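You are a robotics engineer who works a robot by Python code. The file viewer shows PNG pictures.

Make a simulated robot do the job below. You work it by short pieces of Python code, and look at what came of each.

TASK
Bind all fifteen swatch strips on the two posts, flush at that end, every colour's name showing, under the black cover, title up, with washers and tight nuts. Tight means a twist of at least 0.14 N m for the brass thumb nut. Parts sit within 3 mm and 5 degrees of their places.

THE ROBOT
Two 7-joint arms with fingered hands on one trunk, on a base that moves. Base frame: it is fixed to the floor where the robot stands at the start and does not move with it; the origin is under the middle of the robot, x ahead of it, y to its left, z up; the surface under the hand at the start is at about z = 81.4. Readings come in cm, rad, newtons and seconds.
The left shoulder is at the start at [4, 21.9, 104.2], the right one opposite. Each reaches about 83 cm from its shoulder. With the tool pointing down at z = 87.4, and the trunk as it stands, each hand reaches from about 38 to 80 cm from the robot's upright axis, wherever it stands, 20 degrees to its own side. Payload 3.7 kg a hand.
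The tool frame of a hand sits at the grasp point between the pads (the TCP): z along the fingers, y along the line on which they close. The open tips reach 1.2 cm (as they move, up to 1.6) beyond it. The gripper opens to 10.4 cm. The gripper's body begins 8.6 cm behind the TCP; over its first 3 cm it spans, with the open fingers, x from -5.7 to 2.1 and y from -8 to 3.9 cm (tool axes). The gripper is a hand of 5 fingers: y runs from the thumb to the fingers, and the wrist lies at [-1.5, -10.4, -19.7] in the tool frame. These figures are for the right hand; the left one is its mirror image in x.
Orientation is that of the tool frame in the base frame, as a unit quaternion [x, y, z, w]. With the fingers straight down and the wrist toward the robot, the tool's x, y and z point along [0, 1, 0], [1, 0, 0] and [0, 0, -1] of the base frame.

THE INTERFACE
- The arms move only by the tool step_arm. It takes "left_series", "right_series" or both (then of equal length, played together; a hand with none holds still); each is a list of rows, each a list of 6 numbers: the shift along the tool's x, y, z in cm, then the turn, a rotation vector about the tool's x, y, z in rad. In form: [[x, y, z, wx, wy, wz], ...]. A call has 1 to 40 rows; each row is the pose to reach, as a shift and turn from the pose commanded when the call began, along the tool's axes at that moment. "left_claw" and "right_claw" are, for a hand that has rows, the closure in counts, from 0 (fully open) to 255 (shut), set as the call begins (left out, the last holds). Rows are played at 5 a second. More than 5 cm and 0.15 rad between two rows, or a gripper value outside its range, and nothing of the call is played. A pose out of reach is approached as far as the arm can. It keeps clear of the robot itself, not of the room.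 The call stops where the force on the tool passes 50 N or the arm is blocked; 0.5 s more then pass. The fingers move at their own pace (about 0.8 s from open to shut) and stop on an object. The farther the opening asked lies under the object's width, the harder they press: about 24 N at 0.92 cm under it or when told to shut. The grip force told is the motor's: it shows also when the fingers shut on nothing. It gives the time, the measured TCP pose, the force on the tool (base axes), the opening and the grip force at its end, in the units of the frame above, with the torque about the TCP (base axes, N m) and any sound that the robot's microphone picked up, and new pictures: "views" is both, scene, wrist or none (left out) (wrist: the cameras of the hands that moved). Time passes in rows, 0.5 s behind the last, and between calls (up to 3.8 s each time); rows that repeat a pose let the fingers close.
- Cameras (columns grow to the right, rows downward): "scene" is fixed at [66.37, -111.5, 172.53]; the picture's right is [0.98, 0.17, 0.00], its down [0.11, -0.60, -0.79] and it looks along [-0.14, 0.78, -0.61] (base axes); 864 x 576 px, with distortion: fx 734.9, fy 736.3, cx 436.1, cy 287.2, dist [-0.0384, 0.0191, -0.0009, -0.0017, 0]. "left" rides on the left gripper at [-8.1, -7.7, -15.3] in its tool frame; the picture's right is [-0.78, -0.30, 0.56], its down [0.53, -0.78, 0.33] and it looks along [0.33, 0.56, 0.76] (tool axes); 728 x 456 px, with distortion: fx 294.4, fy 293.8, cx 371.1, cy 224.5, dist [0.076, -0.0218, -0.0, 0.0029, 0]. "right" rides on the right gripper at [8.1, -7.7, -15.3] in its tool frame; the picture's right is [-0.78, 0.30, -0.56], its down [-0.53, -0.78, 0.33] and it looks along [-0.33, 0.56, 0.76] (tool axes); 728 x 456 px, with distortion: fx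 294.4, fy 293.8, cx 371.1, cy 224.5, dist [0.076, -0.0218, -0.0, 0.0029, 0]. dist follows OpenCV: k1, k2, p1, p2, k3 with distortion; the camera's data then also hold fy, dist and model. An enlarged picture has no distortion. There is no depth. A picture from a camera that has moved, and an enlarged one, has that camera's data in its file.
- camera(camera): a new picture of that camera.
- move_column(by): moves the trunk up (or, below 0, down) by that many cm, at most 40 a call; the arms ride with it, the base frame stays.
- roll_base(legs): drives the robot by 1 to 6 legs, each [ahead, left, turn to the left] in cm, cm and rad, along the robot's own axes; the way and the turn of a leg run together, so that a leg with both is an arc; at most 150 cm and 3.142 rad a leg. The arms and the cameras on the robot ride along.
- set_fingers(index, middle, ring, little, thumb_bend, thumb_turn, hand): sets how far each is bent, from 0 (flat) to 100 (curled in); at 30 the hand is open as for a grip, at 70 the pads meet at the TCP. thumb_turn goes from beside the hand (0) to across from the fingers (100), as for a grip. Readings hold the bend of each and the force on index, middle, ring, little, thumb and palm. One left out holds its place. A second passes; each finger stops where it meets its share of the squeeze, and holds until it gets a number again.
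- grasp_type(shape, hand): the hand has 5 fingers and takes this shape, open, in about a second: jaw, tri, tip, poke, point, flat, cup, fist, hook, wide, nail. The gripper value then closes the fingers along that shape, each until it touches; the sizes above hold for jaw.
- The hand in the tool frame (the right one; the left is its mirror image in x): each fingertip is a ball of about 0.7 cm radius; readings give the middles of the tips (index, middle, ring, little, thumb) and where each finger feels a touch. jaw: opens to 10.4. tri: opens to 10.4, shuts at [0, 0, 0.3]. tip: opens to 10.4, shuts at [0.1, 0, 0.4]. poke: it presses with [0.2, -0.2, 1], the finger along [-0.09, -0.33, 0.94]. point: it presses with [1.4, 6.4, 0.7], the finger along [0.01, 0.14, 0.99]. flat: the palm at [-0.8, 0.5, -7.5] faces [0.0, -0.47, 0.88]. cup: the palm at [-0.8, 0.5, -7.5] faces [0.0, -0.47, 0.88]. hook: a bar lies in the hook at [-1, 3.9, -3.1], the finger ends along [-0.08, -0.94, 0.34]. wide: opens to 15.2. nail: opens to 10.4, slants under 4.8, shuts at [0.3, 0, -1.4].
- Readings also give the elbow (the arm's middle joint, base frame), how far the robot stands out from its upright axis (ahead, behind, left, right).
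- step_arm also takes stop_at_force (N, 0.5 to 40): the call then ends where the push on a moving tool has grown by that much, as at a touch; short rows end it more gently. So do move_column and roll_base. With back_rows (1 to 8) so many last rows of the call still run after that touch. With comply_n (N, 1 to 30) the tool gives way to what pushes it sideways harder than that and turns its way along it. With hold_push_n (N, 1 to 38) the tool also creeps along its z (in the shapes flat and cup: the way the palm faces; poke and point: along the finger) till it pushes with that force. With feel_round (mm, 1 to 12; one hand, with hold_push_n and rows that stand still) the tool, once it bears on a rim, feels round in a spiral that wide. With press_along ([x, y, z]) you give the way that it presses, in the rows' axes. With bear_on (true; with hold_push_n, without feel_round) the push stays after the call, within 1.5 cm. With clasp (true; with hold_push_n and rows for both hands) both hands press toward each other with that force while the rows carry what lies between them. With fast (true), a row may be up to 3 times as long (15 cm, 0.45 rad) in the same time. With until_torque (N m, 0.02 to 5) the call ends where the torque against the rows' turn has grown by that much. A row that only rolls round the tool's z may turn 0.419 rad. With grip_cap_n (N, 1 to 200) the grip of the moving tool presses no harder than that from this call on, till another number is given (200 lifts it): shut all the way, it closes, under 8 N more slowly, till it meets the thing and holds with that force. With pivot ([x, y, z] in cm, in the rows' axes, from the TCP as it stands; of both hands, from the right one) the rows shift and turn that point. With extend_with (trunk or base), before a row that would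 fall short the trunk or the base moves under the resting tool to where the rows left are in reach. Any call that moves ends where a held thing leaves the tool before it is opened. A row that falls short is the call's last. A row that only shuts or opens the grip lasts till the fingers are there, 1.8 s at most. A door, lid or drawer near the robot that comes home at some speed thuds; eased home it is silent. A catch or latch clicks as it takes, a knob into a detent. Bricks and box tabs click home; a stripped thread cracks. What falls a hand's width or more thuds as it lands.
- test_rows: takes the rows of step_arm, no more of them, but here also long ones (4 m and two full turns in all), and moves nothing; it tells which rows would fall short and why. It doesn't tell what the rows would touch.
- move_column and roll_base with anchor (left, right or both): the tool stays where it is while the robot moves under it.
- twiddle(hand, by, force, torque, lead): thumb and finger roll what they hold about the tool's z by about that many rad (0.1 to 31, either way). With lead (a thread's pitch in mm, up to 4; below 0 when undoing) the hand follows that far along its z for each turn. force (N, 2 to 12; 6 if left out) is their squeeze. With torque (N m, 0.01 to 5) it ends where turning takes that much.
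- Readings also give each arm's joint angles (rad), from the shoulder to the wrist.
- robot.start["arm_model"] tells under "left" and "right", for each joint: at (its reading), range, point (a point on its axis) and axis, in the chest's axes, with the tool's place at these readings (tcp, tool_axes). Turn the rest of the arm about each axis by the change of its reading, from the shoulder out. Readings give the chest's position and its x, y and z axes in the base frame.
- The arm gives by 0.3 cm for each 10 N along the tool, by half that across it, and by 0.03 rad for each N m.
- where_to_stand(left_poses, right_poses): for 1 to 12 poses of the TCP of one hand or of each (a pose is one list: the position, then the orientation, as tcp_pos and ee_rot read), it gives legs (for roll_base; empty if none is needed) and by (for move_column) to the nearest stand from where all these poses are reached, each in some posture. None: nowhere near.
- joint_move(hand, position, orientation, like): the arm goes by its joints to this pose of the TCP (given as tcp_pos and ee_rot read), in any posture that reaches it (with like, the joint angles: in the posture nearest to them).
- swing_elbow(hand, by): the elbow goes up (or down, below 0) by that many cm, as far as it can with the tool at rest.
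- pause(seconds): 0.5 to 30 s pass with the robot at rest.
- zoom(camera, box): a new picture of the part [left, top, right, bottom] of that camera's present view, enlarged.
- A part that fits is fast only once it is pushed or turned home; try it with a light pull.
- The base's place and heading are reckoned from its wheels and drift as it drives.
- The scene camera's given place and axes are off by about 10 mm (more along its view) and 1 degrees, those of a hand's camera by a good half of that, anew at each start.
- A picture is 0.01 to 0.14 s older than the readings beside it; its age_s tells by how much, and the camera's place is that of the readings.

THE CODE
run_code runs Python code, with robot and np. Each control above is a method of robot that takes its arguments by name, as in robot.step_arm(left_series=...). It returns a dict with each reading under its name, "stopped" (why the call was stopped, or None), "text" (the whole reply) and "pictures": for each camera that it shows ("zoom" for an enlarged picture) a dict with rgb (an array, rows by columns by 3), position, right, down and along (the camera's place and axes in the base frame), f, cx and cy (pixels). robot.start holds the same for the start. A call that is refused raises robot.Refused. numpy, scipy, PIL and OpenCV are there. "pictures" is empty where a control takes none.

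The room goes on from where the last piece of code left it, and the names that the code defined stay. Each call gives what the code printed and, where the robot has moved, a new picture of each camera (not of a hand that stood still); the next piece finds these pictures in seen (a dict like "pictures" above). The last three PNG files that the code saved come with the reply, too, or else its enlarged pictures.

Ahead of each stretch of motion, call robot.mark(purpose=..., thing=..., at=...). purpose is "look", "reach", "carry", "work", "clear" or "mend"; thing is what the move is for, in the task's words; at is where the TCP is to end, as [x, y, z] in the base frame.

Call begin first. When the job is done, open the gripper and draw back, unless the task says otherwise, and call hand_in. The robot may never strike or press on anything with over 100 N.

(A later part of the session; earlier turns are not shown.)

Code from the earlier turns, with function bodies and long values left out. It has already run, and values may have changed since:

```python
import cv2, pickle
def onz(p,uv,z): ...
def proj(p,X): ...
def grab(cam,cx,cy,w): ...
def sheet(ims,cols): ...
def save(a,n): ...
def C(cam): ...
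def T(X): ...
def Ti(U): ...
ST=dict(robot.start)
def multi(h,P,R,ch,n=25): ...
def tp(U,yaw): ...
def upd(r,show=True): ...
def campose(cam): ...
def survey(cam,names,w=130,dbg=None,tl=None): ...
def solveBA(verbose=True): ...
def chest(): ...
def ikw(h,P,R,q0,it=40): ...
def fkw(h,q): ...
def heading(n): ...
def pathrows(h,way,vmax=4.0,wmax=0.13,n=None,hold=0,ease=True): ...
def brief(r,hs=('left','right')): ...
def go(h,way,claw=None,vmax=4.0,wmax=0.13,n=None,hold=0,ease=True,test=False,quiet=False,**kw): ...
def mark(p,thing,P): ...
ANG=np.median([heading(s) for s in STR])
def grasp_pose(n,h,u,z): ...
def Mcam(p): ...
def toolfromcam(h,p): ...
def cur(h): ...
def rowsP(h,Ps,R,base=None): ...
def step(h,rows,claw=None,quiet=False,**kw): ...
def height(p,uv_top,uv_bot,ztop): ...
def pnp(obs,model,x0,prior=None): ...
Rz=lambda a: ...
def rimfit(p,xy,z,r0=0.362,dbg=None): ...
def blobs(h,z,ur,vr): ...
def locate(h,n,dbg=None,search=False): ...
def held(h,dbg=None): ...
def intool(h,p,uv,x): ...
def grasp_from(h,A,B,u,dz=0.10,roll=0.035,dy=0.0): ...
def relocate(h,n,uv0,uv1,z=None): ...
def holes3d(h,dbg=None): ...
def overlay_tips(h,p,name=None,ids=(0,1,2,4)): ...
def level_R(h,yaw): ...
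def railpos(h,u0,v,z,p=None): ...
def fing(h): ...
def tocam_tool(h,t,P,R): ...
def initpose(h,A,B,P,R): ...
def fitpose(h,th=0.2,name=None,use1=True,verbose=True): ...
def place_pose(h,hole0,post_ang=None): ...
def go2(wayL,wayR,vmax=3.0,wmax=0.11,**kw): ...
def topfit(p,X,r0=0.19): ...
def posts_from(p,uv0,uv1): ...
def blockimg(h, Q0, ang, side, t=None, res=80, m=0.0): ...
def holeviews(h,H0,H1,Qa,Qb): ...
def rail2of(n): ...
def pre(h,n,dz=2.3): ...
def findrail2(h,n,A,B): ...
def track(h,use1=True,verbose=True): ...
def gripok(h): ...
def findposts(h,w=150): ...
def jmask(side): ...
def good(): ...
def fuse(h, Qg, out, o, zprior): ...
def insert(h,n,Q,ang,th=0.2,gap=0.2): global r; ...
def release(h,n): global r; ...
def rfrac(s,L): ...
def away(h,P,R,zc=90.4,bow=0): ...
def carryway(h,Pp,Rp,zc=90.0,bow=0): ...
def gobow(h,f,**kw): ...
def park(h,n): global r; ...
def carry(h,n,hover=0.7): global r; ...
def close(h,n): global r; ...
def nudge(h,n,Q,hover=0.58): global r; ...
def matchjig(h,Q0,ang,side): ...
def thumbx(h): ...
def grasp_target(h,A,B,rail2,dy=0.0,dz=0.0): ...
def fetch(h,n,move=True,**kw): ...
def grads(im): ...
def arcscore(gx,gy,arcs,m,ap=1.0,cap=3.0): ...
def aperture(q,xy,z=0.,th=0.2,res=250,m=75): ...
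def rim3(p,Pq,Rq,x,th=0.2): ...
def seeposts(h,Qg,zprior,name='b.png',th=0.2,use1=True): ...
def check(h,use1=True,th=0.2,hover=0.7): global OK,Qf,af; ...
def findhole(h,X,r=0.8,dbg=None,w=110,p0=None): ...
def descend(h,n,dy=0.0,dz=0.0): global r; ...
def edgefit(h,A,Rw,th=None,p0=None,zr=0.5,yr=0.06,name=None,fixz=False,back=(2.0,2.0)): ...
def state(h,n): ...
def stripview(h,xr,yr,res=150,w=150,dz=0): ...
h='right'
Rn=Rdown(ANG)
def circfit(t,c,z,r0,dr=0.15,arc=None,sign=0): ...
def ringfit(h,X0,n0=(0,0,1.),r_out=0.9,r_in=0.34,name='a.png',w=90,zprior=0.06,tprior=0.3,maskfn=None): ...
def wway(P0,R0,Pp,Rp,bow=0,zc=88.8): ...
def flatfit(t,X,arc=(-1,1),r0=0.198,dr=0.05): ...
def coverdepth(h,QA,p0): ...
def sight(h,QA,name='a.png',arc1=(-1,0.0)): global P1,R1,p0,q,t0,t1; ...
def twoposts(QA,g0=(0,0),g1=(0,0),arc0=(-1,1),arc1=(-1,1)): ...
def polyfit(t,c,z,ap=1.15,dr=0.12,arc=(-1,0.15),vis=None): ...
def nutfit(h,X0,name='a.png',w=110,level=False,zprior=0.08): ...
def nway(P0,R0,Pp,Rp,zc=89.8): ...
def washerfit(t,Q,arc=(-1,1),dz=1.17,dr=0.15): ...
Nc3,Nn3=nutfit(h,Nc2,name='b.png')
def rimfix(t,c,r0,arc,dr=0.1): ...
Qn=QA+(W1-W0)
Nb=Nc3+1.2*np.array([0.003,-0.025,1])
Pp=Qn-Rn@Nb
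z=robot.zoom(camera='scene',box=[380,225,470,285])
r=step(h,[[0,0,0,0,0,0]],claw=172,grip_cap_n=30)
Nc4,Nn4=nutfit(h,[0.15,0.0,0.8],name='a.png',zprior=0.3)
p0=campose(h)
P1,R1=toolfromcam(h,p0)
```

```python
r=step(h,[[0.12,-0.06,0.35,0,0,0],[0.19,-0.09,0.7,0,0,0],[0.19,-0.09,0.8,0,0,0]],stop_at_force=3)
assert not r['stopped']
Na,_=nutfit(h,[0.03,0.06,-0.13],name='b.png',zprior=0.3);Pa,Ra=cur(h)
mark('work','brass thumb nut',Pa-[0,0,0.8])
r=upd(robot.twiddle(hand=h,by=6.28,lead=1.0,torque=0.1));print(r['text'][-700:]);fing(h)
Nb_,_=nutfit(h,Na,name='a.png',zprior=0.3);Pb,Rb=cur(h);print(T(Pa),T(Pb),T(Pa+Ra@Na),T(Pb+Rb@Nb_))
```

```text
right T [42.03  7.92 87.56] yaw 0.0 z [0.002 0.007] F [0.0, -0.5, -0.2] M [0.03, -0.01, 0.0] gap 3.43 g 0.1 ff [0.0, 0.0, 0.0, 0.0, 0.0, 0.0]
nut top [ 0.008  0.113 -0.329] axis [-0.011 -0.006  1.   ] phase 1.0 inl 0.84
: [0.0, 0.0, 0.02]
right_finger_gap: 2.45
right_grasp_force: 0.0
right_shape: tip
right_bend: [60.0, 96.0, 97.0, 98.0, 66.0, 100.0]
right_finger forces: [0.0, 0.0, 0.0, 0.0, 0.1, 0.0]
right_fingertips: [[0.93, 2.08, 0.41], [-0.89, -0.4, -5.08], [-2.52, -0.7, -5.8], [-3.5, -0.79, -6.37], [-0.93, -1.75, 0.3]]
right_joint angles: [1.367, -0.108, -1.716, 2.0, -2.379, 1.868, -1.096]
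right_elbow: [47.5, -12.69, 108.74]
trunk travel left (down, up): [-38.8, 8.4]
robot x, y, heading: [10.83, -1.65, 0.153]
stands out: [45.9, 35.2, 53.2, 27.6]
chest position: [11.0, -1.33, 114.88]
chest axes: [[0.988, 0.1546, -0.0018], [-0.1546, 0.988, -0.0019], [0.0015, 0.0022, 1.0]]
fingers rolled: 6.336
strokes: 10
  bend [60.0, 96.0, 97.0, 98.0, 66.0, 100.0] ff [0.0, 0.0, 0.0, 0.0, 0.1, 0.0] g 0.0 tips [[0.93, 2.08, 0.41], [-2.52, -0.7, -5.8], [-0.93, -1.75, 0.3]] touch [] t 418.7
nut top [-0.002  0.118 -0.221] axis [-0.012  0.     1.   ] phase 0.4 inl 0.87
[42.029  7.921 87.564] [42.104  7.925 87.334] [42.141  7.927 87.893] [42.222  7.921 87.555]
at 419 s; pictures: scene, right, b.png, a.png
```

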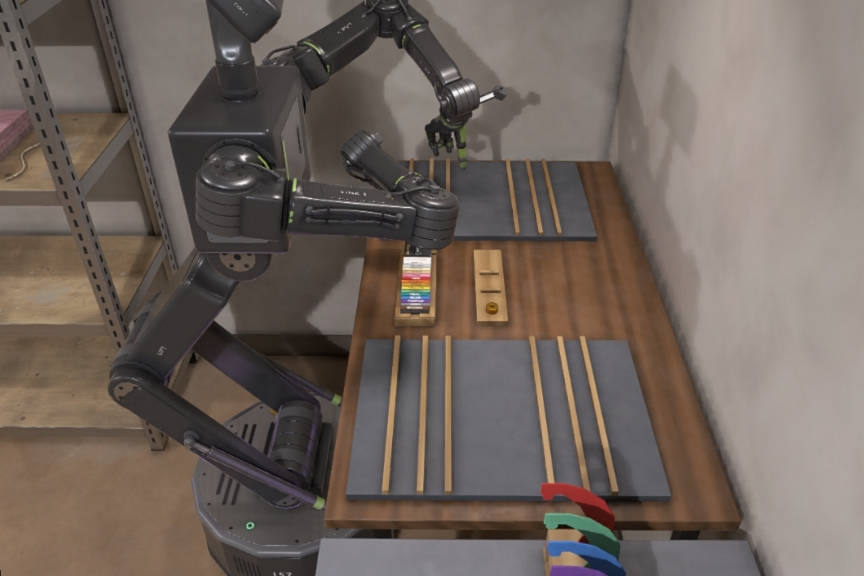

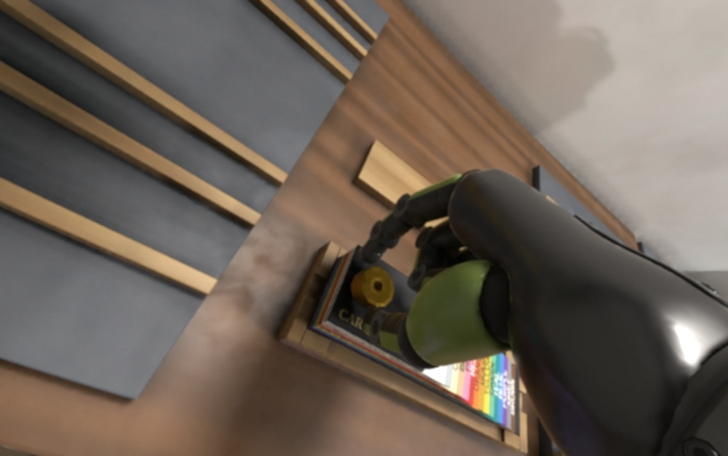

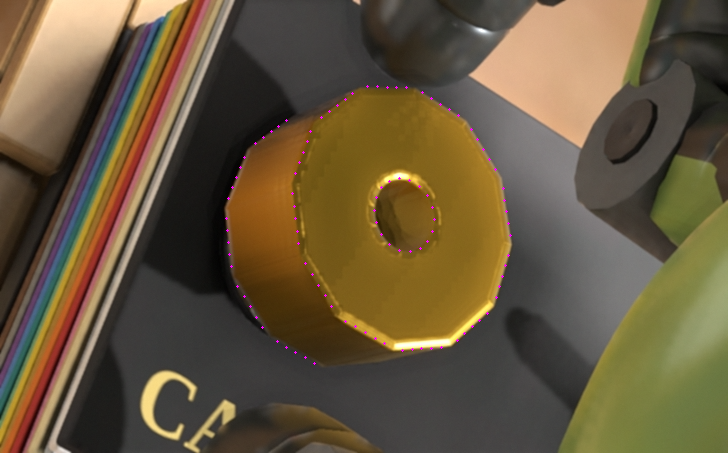

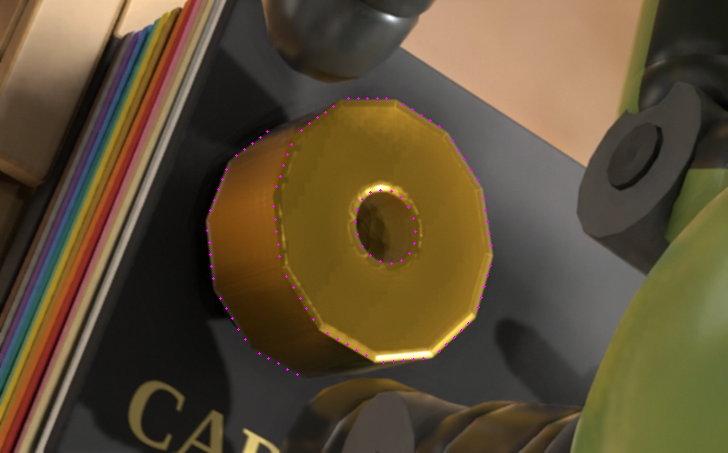

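```python
zj0=robot.zoom(camera='scene',box=[380,265,470,335])['pictures']['zoom']['rgb']
r=upd(robot.twiddle(hand=h,by=25,lead=1.85,torque=0.2));print(r['text'][-420:]);fing(h);print(ST['right_force'],ST['right_torque'])
Nb_,_=nutfit(h,Nb_,name='a.png',zprior=0.3);Pb,Rb=cur(h);print(T(Pb),T(Pb+Rb@Nb_))
zj1=robot.zoom(camera='scene',box=[380,265,470,335])['pictures']['zoom']['rgb'];save(sheet([zj0,zj1],2),'b.png')
```

```text
STOPPED: the twist at the wrist rose to the torque asked for
 -1.883, 2.087, -2.389, 1.306, -1.45]
right_elbow: [49.19, -15.93, 115.03]
trunk travel left (down, up): [-38.8, 8.4]
robot x, y, heading: [10.83, -1.65, 0.153]
stands out: [45.9, 35.2, 53.2, 27.7]
chest position: [11.0, -1.36, 114.88]
chest axes: [[0.988, 0.1546, -0.0018], [-0.1546, 0.988, -0.0016], [0.0015, 0.0019, 1.0]]
fingers rolled: 14.207
strokes: 20
stopped: the twist at the wrist rose to the torque asked for
  bend [56.0, 93.0, 95.0, 96.0, 57.0, 100.0] ff [0.0, 0.0, 0.0, 0.1, 1.8, 0.0] g 0.2 tips [[-0.03, 2.45, 0.37], [-2.58, -0.66, -5.54], [0.04, -2.48, 0.34]] touch [[0.21, -2.8, 1.07]] t 474.4
[-0.2, -0.6, 2.0] [-0.06, 0.07, 0.05]
nut top [-0.348  0.491  0.251] axis [-0.025 -0.042  0.999] phase -12.5 inl 0.50
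[41.757  8.945 86.751] [42.359  8.93  86.499]
at 474 s; pictures: scene, right, a.png, b.png
```

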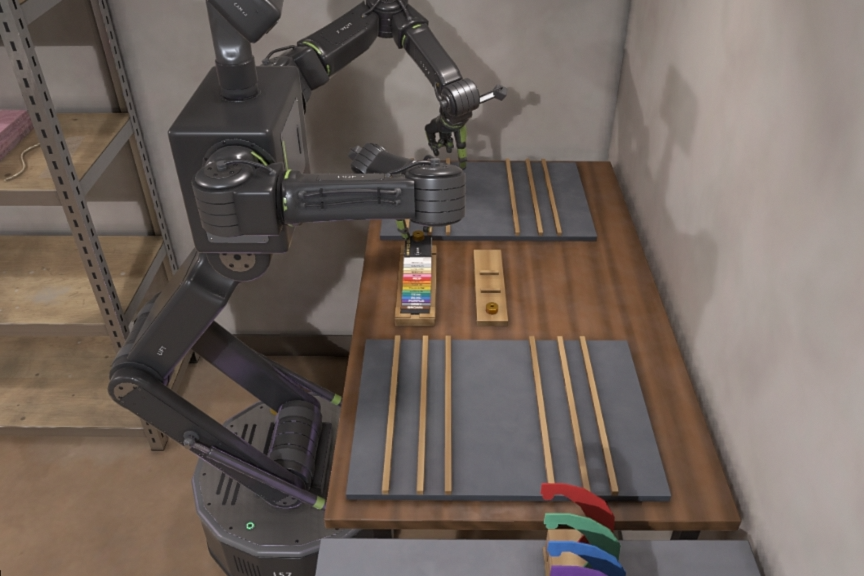

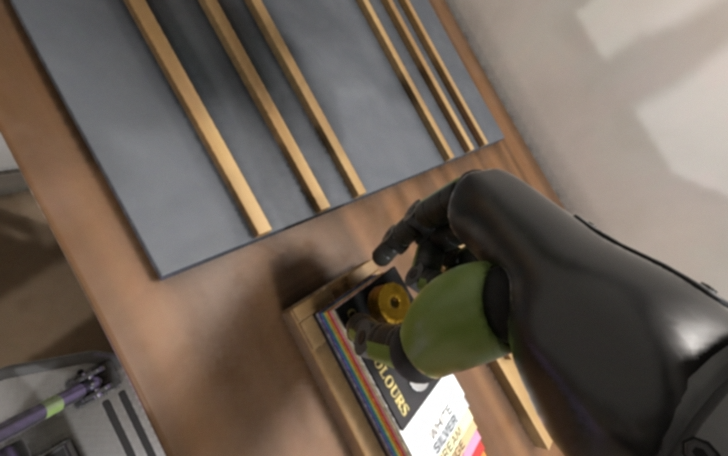

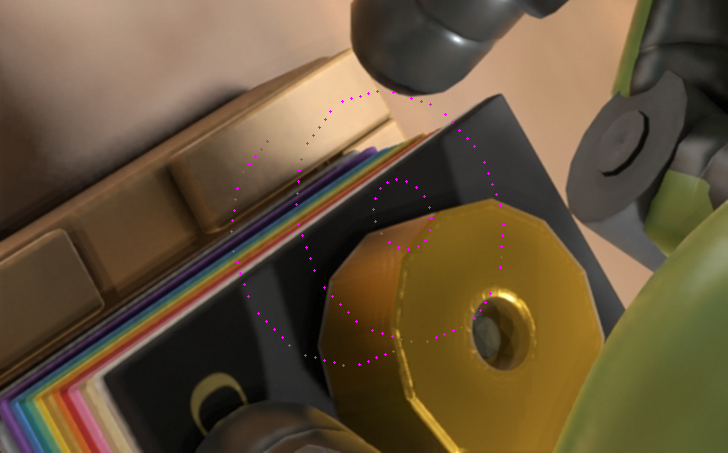

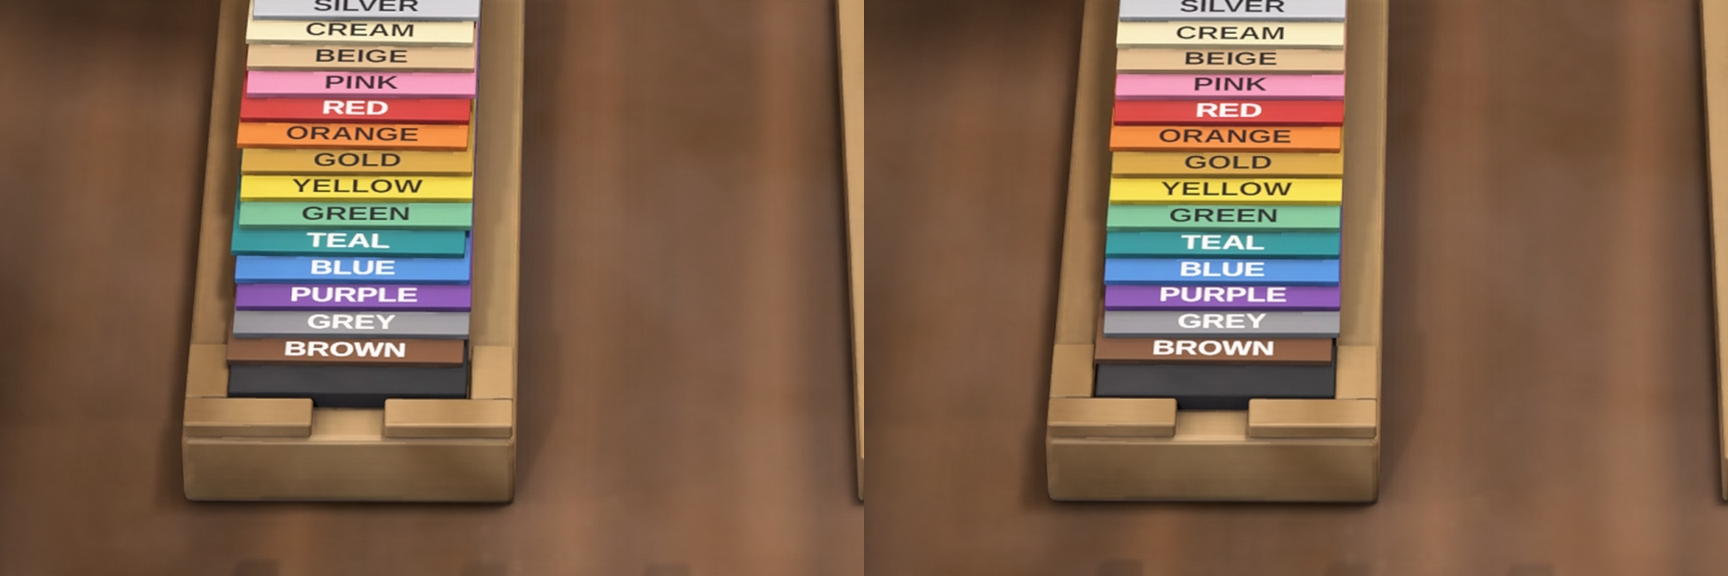

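```python
p0=campose(h);P1,R1=toolfromcam(h,p0);q=C(h)(p0);qq=tocam_tool(h,q,P1,R1)
print('yaw',np.degrees(np.arctan2(R1[1,1],R1[0,1])-ANG),R1[:,2],ST['right_joint angles']);print([ (j['range']) for j in robot.start['arm_model']['right']['joints']] if 'joints' in robot.start['arm_model']['right'] else robot.start['arm_model']['right'])
X0=onz(qq,(394,302),-0.1);print(X0)
Nc5,Nn5=nutfit(h,X0,name='a.png',zprior=0.3);print(T(P1+R1@Nc5))
t=C(h)(grab(h,*proj(qq,Nc5),60));save(t['rgb'],'b.png')
z=robot.zoom(camera='scene',box=[390,222,450,262]);save(z['pictures']['zoom']['rgb'],'c.png')
```

```text
yaw 33.855838853510015 [-0.001  0.001 -1.   ] [1.587, 0.007, -1.883, 2.087, -2.389, 1.306, -1.45]
{'at': [1.85895, 0.72361, -0.91682, 1.73433, -1.78949, 2.00765, -2.26788], 'range': [[-1.15192, 2.96706], [-0.40143, 2.56563], [-2.56563, 2.56563], [0.03491, 2.51327], [-2.86234, 2.86234], [-2.00713, 2.00713], [-3.00197, 3.00197]], 'point': [[3.83, -15.09, 0.06], [3.83, -21.94, 0.06], [10.66, -28.24, 2.1], [27.27, -41.75, 8.31], [30.75, -36.36, 15.43], [34.89, -22.53, 29.14], [38.21, -22.53, 24.76]], 'axis': [[0.0, -1.0, -0.0003], [0.2858, 0.0003, -0.9583], [0.7182, -0.6621, 0.214], [-0.6128, -0.4561, 0.6453], [0.2083, 0.6945, 0.6887], [-0.6112, 0.6421, -0.4627], [0.6037, 0.0001, -0.7972]], 'slides': [False, False, False, False, False, False, False], 'tcp': [45.39, -21.03, 9.44], 'tool_axes': [[0.0, 1.0, 0.0002], [1.0, 0.0, 0.0024], [0.0024, 0.0002, -1.0]]}
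[-1.475 -0.216 -0.1  ]
nut top [-1.254 -0.428 -0.54 ] axis [0.002 0.028 1.   ] phase -9.5 inl 0.81
[42.101  7.666 87.289]
at 474 s; pictures: a.png, b.png, c.png
```

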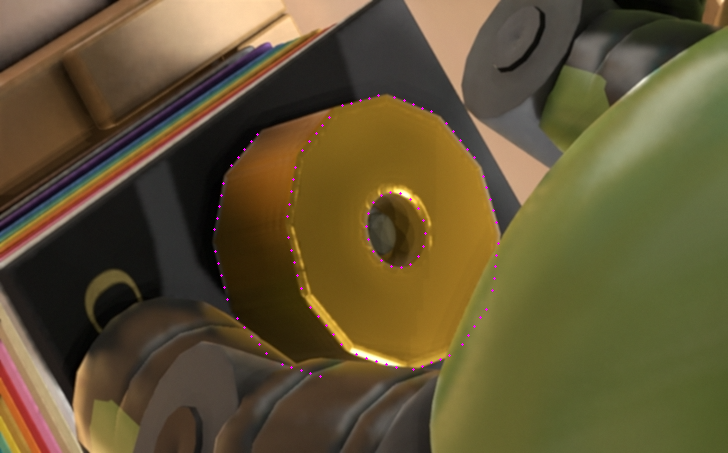

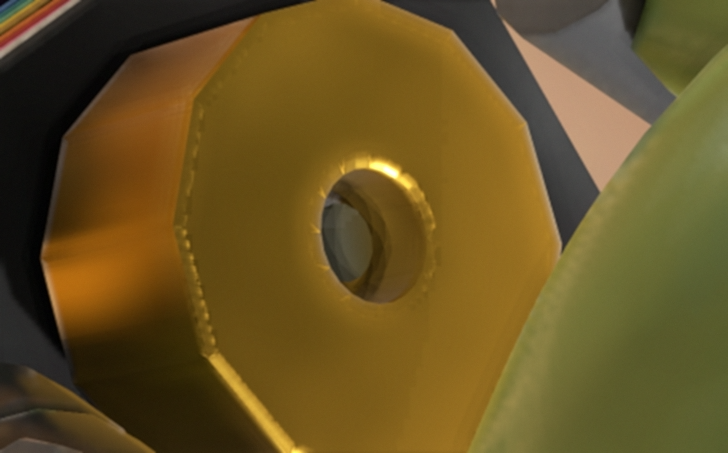

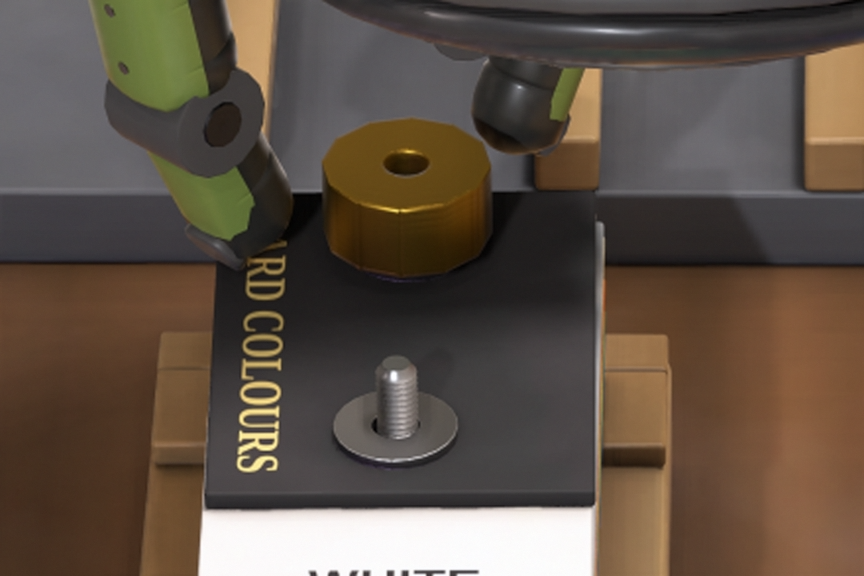

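```python
mark('mend','brass thumb nut',P1+R1@np.array([-1.25,-0.52,-0.45]))
r=step(h,[[0,-0.15,-0.35,0,0,0],[-0.4,-0.5,-0.48,0,0,0],[-1.05,-0.53,-0.48,0,0,0],[-1.27,-0.53,-0.48,0,0,0]],stop_at_force=3);fing(h)
Na,_=nutfit(h,[0.0,0.1,-0.07],name='a.png',zprior=0.3);Pa,Ra=cur(h);print(T(Pa+Ra@Na))
def postdepth(h,Nc,name='b.png'):
    p0=campose(h);P1,R1=toolfromcam(h,p0);qq=tocam_tool(h,C(h)(p0),P1,R1);t=tocam_tool(h,C(h)(grab(h,*proj(qq,Nc),60)),P1,R1)
    im=cv2.resize(t['rgb'],None,fx=1,fy=1).copy();im=(255*(im/255.)**0.7).astype(np.uint8);an=np.arange(16)*np.pi/8;D=np.stack([np.cos(an),np.sin(an),0*an],1)
    for dz,col in ((0,(0,255,0)),(0.2,(0,255,255)),(0.4,(255,0,255))):
        for u in proj(t,Nc+[0,0,dz]+0.198*D): cv2.circle(im,(int(round(u[0])),int(round(u[1]))),1,col,-1)
    c=proj(t,Nc).astype(int);save(cv2.resize(im[c[1]-110:c[1]+110,c[0]-130:c[0]+110],None,fx=3,fy=3,interpolation=cv2.INTER_CUBIC),name)
postdepth(h,Na)
```

```text
right T [42.04  7.59 87.11] yaw 33.93 z [0.    0.002] F [0.4, 0.3, -0.5] M [-0.01, -0.01, -0.03] gap 3.26 g 0.0 ff [0.1, 0.0, 0.1, 0.0, 0.1, 0.1]
  bend [56.0, 93.0, 95.0, 96.0, 57.0, 100.0] ff [0.1, 0.0, 0.1, 0.0, 0.1, 0.1] g 0.0 tips [[-0.03, 2.45, 0.37], [-2.58, -0.66, -5.54], [0.04, -2.48, 0.34]] touch [] t 475.8
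nut top [ 0.022  0.043 -0.211] axis [-0.007  0.006  1.   ] phase -8.6 inl 0.91
[42.067  7.633 87.324]
at 476 s; pictures: scene, right, a.png, b.png
```

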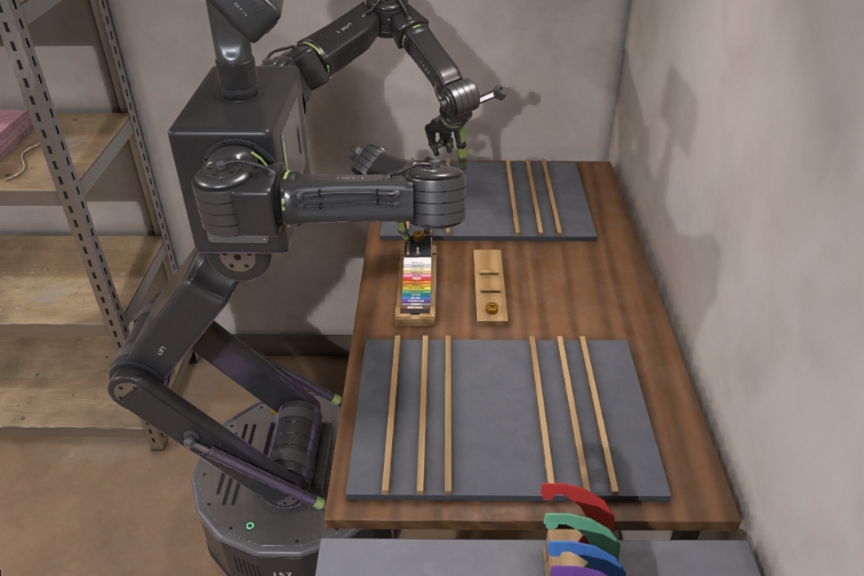

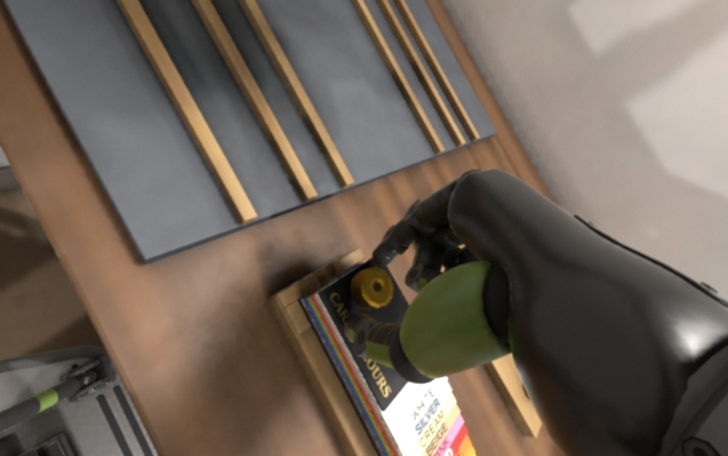

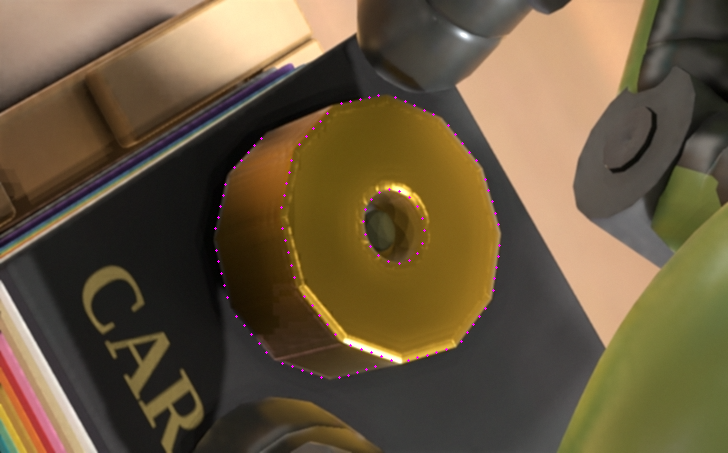

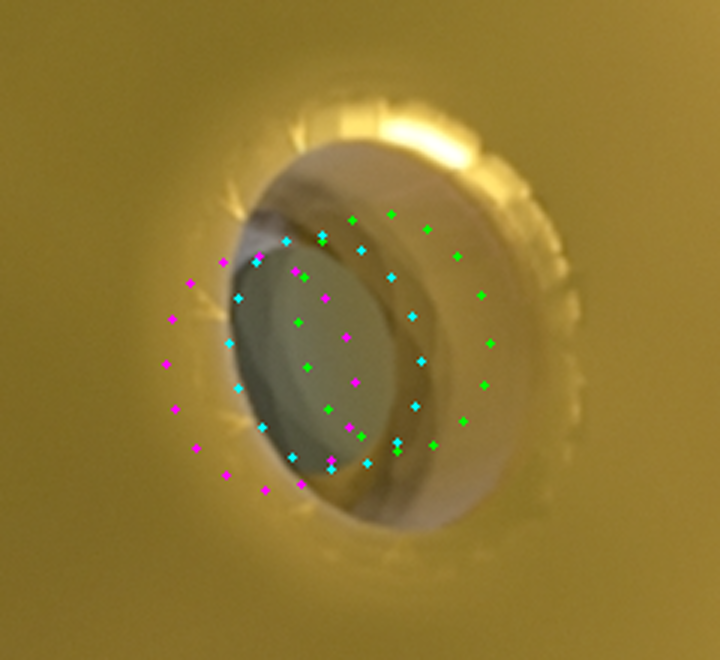

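```python
mark('work','brass thumb nut',Pa-[0,0,0.15])
r=upd(robot.twiddle(hand=h,by=19,lead=0.5));print(r['text'][-150:]);fing(h);print(ST['right_force'],ST['right_torque'])
Nb_,_=nutfit(h,Na+[0,0,0.1],name='a.png',zprior=0.3);Pb,Rb=cur(h);print(T(Pb),T(Pb+Rb@Nb_));postdepth(h,Nb_)
z=robot.zoom(camera='scene',box=[390,222,450,262]);save(z['pictures']['zoom']['rgb'],'c.png')
```

```text
STOPPED: it turns too hard, or the strokes slip, at about 0.21 N m
, [-0.1546, 0.988, -0.002], [0.0016, 0.0022, 1.0]]
fingers rolled: 2.583
strokes: 6
stopped: it turns too hard, or the strokes slip, at about 0.21 N m
  bend [56.0, 93.0, 95.0, 96.0, 58.0, 100.0] ff [0.1, 0.0, 0.0, 0.0, 0.0, 0.1] g 0.0 tips [[-0.03, 2.45, 0.37], [-2.52, -0.69, -5.59], [0.04, -2.48, 0.34]] touch [] t 509.4
[-0.4, -0.4, 0.0] [0.02, -0.03, 0.0]
nut top [ 0.18  -0.018 -0.232] axis [0.019 0.008 1.   ] phase -32.9 inl 0.55
[43.131 10.29  86.308] [43.069 10.457 86.543]
at 509 s; pictures: scene, right, a.png, b.png, c.png
```

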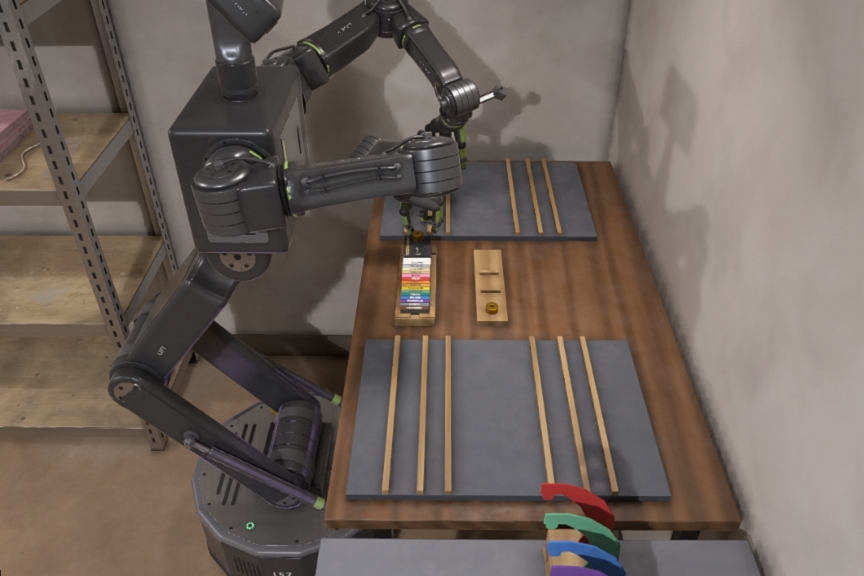

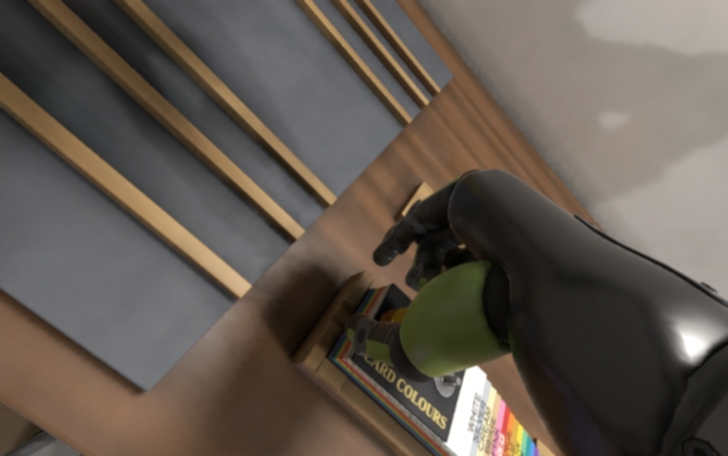

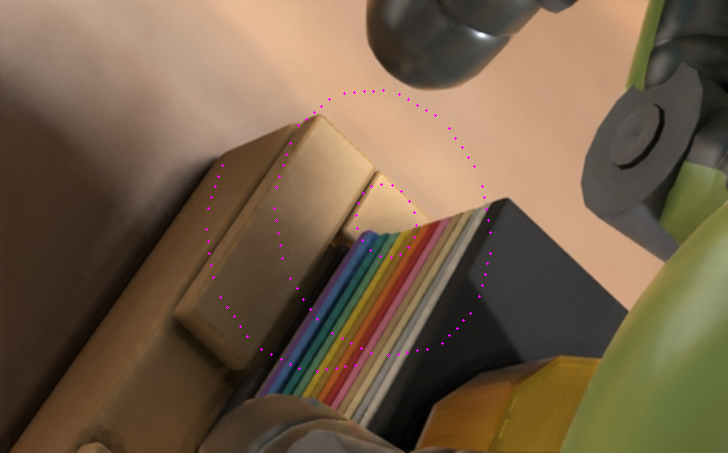

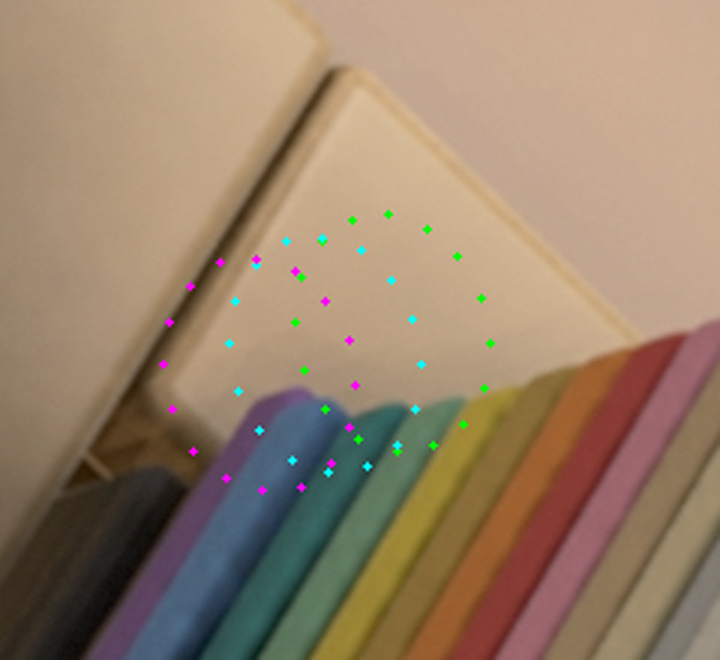

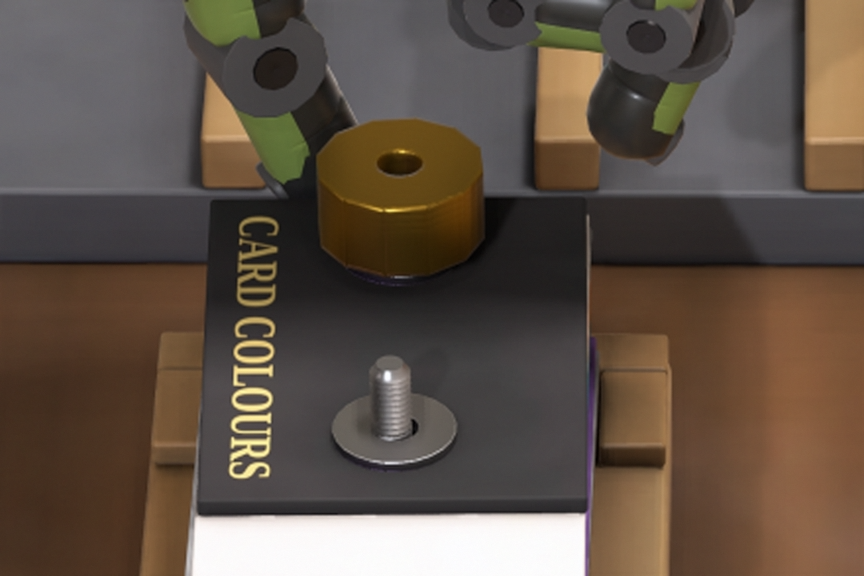

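```python
print([ (k,r[k]) for k in r if 'sound' in k.lower() or 'heard' in k.lower()],[ (k,ST[k]) for k in ST if 'sound' in k.lower()]);print([k for k in r if not k.startswith('left')])
z=robot.zoom(camera='scene',box=[402,226,438,258]);save(z['pictures']['zoom']['rgb'],'a.png')
im=z['pictures']['zoom']['rgb'];save((255*(im/255.)**0.5).astype(np.uint8),'b.png')
z=robot.zoom(camera='scene',box=[370,225,520,335]);save(z['pictures']['zoom']['rgb'],'c.png')
P1,R1=cur(h);print(T(P1),np.degrees(np.arctan2(R1[1,1],R1[0,1])-ANG),R1[:,2],ST['right_joint angles'])
```

```text
[] []
['stopped', 'text', 't', 'right_tcp_pos', 'right_ee_rot', 'right_force', 'right_mean force', 'right_torque', 'right_finger_gap', 'right_grasp_force', 'right_shape', 'right_bend', 'right_finger forces', 'right_fingertips', 'right_joint angles', 'right_elbow', 'trunk travel left (down, up)', 'robot x, y, heading', 'stands out', 'chest position', 'chest axes', 'fingers rolled', 'strokes', 'pictures']
[43.131 10.29  86.308] 14.129321369912487 [-0.001  0.013 -1.   ] [1.655, -0.155, -1.929, 1.96, -2.269, 1.435, -1.107]
at 509 s; pictures: a.png, b.png, c.png
```

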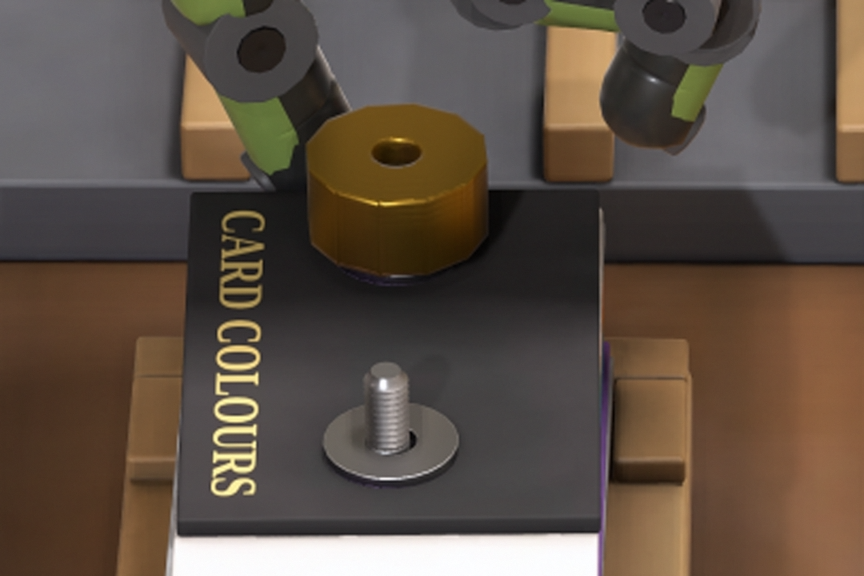

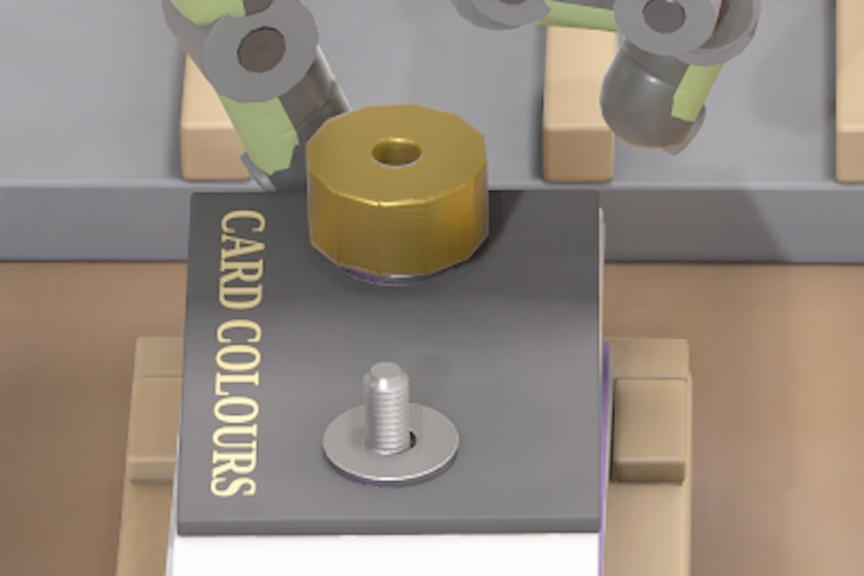

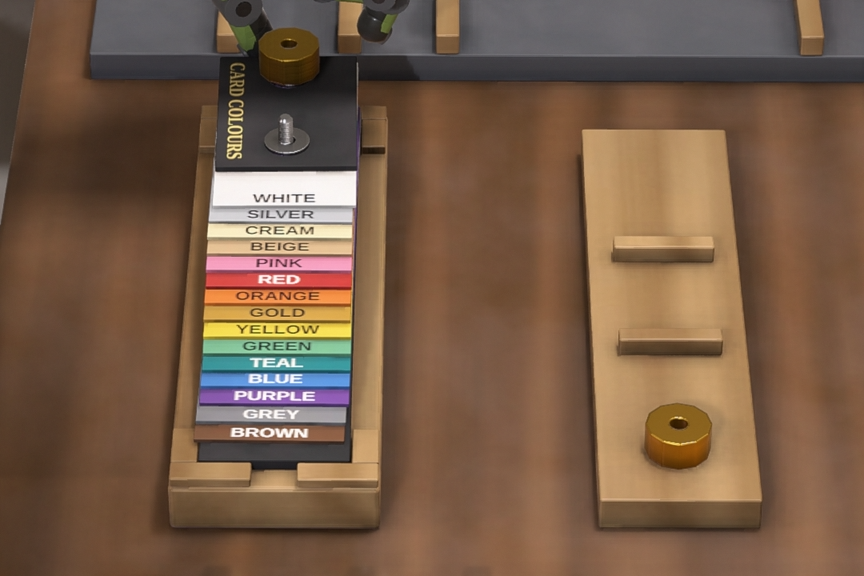

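```python
Nw=Ti([42.0,7.63,87.3]);d=R1.T@(Nw-P1)-np.array([0.0,0.08,-0.1]);print(d)
mark('mend','brass thumb nut',P1+R1@d)
rows=[[0.05,0,-0.45,0,0,0],[0,d[1]*0.4,d[2]-0.1,0,0,0],[d[0]*0.15,d[1]*0.9,d[2]-0.1,0,0,0],[d[0]*0.55,d[1],d[2]-0.05,0,0,0],[d[0]*0.9,d[1],d[2],0,0,0],[*d,0,0,0]]
r=step(h,rows,stop_at_force=3);fing(h)
Na,_=nutfit(h,[0.0,0.08,-0.1],name='a.png',zprior=0.3);Pa,Ra=cur(h);print(T(Pa+Ra@Na));postdepth(h,Na)
```

```text
[-2.29  -1.822 -0.929]
right T [42.03  7.67 87.1 ] yaw 14.05 z [-0.001  0.012] F [-1.3, -0.1, 0.2] M [0.0, 0.02, 0.0] gap 3.02 g 0.0 ff [0.1, 0.1, 0.1, 0.1, 0.0, 0.0]
  bend [56.0, 93.0, 95.0, 96.0, 58.0, 100.0] ff [0.1, 0.1, 0.1, 0.1, 0.0, 0.0] g 0.0 tips [[-0.03, 2.45, 0.37], [-2.52, -0.69, -5.59], [0.04, -2.48, 0.34]] touch [] t 511.6
nut top [ 0.13   0.044 -0.232] axis [-0.014  0.004  1.   ] phase -21.4 inl 0.88
[42.041  7.803 87.336]
at 512 s; pictures: scene, right, a.png, b.png
```

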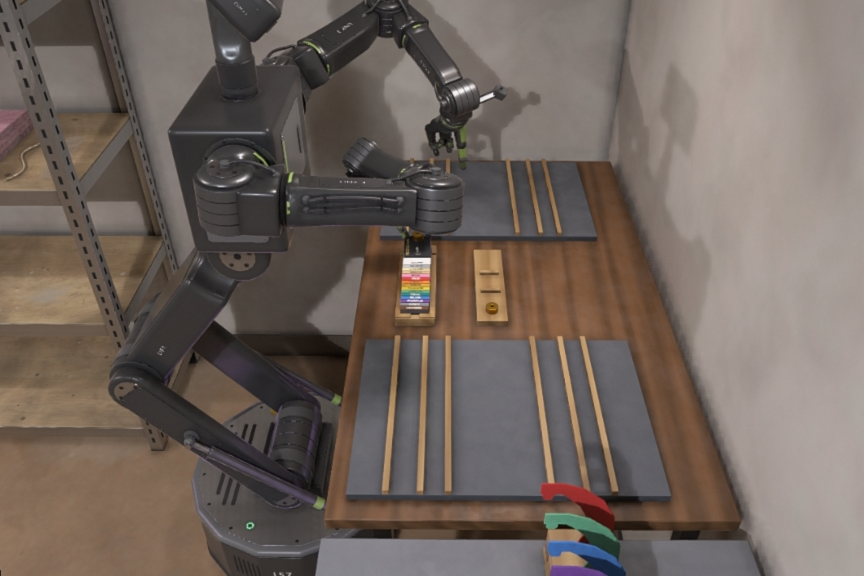

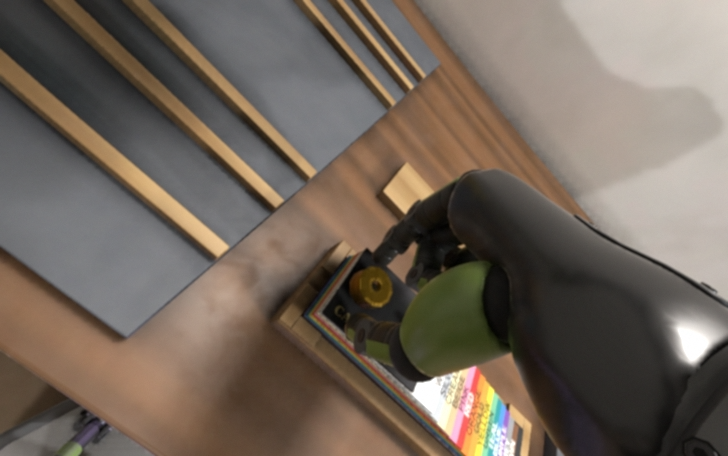

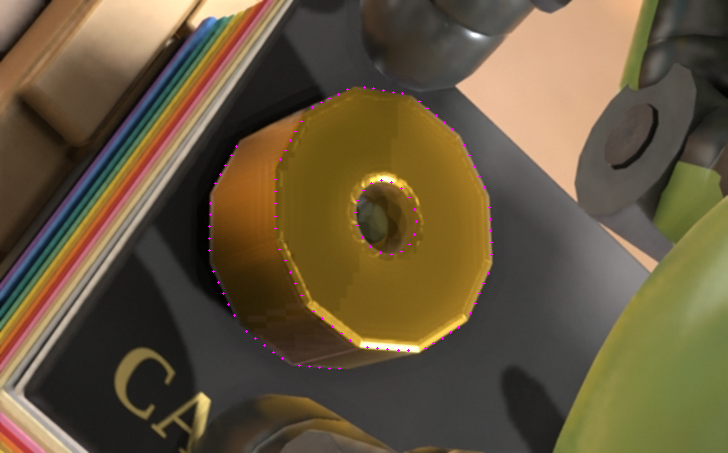

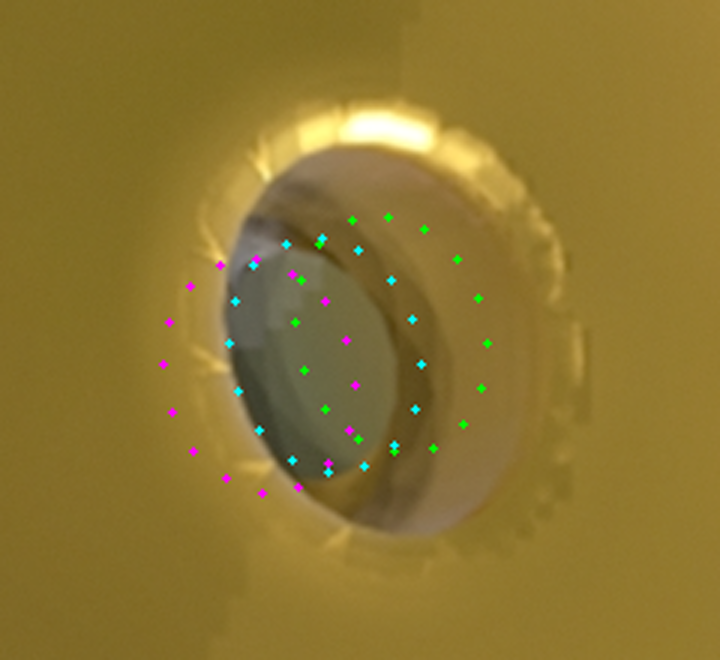

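```python
mark('work','brass thumb nut',Pa)
r=step(h,[[0.11,-0.03,-0.04,0,0,0.12]],stop_at_force=4)
r=step(h,[[0]*6],claw=255,grip_cap_n=200);fing(h)
N1,_=nutfit(h,[0.02,0.08,-0.2],name='b.png',zprior=0.2);Pa,Ra=cur(h);y0=np.degrees(np.arctan2(Ra[1,1],Ra[0,1])-ANG)
M0=np.array(ST['right_torque']);F0=np.array(ST['right_force'])
assert np.linalg.norm(F0)<8,F0
r=step(h,[[0,0,0,0,0,0.03*k] for k in range(1,16)],until_torque=0.19);fing(h)
N2,_=nutfit(h,N1,name='a.png',zprior=0.2);Pb,Rb=cur(h);y1=np.degrees(np.arctan2(Rb[1,1],Rb[0,1])-ANG);print(y0,y1,M0,ST['right_torque'],F0,ST['right_force'])
```

```text
right T [42.08  7.75 87.31] yaw 7.27 z [-0.001  0.013] F [-0.6, -0.1, 0.9] M [0.01, 0.02, -0.02] gap 3.02 g 0.0 ff [0.0, 0.0, 0.0, 0.0, 0.1, 0.0]
right T [41.92  7.76 87.24] yaw 7.52 z [-0.     0.012] F [2.7, 1.3, -0.1] M [0.03, -0.07, 0.01] gap 1.5 g 23.8 ff [24.9, 0.1, 0.0, 0.1, 22.4, 0.0]
  bend [62.0, 97.0, 99.0, 99.0, 64.0, 100.0] ff [24.9, 0.1, 0.0, 0.1, 22.4, 0.0] g 23.8 tips [[0.12, 1.55, 0.42], [-2.42, -0.75, -6.08], [-0.12, -1.42, 0.22]] touch [[0.03, 1.27, 0.35], [-0.03, -0.99, 0.21]] t 513.8
nut top [-0.009  0.055 -0.161] axis [-0.019 -0.013  1.   ] phase 1.7 inl 0.86
STOPPED: stopped in row 8 (right hand): the torque grew by the amount asked; the commanded pose is now the measured one
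right T [42.11  7.84 87.33] yaw -3.69 z [0.007 0.014] F [1.7, 0.5, 0.0] M [0.05, -0.06, 0.21] gap 1.44 g 24.1 ff [26.3, 0.0, 0.0, 0.0, 24.8, 0.0]
['stopped in row 8 (right hand): the torque grew by the amount asked; the commanded pose is now the measured one']
  bend [62.0, 100.0, 100.0, 100.0, 63.0, 100.0] ff [26.3, 0.0, 0.0, 0.0, 24.8, 0.0] g 24.1 tips [[0.2, 1.57, 0.37], [-2.51, -0.54, -6.47], [-0.18, -1.47, 0.22]] touch [[0.05, 1.26, 0.42], [-0.11, -1.15, 0.21]] t 516.7
nut top [-0.008  0.078 -0.15 ] axis [-0.015 -0.014  1.   ] phase -9.8 inl 0.88
7.517256074808136 -3.6876347609871654 [ 0.03 -0.07  0.01] [0.05, -0.06, 0.21] [ 2.7  1.3 -0.1] [1.7, 0.5, 0.0]
at 517 s; pictures: scene, right, b.png, a.png
```

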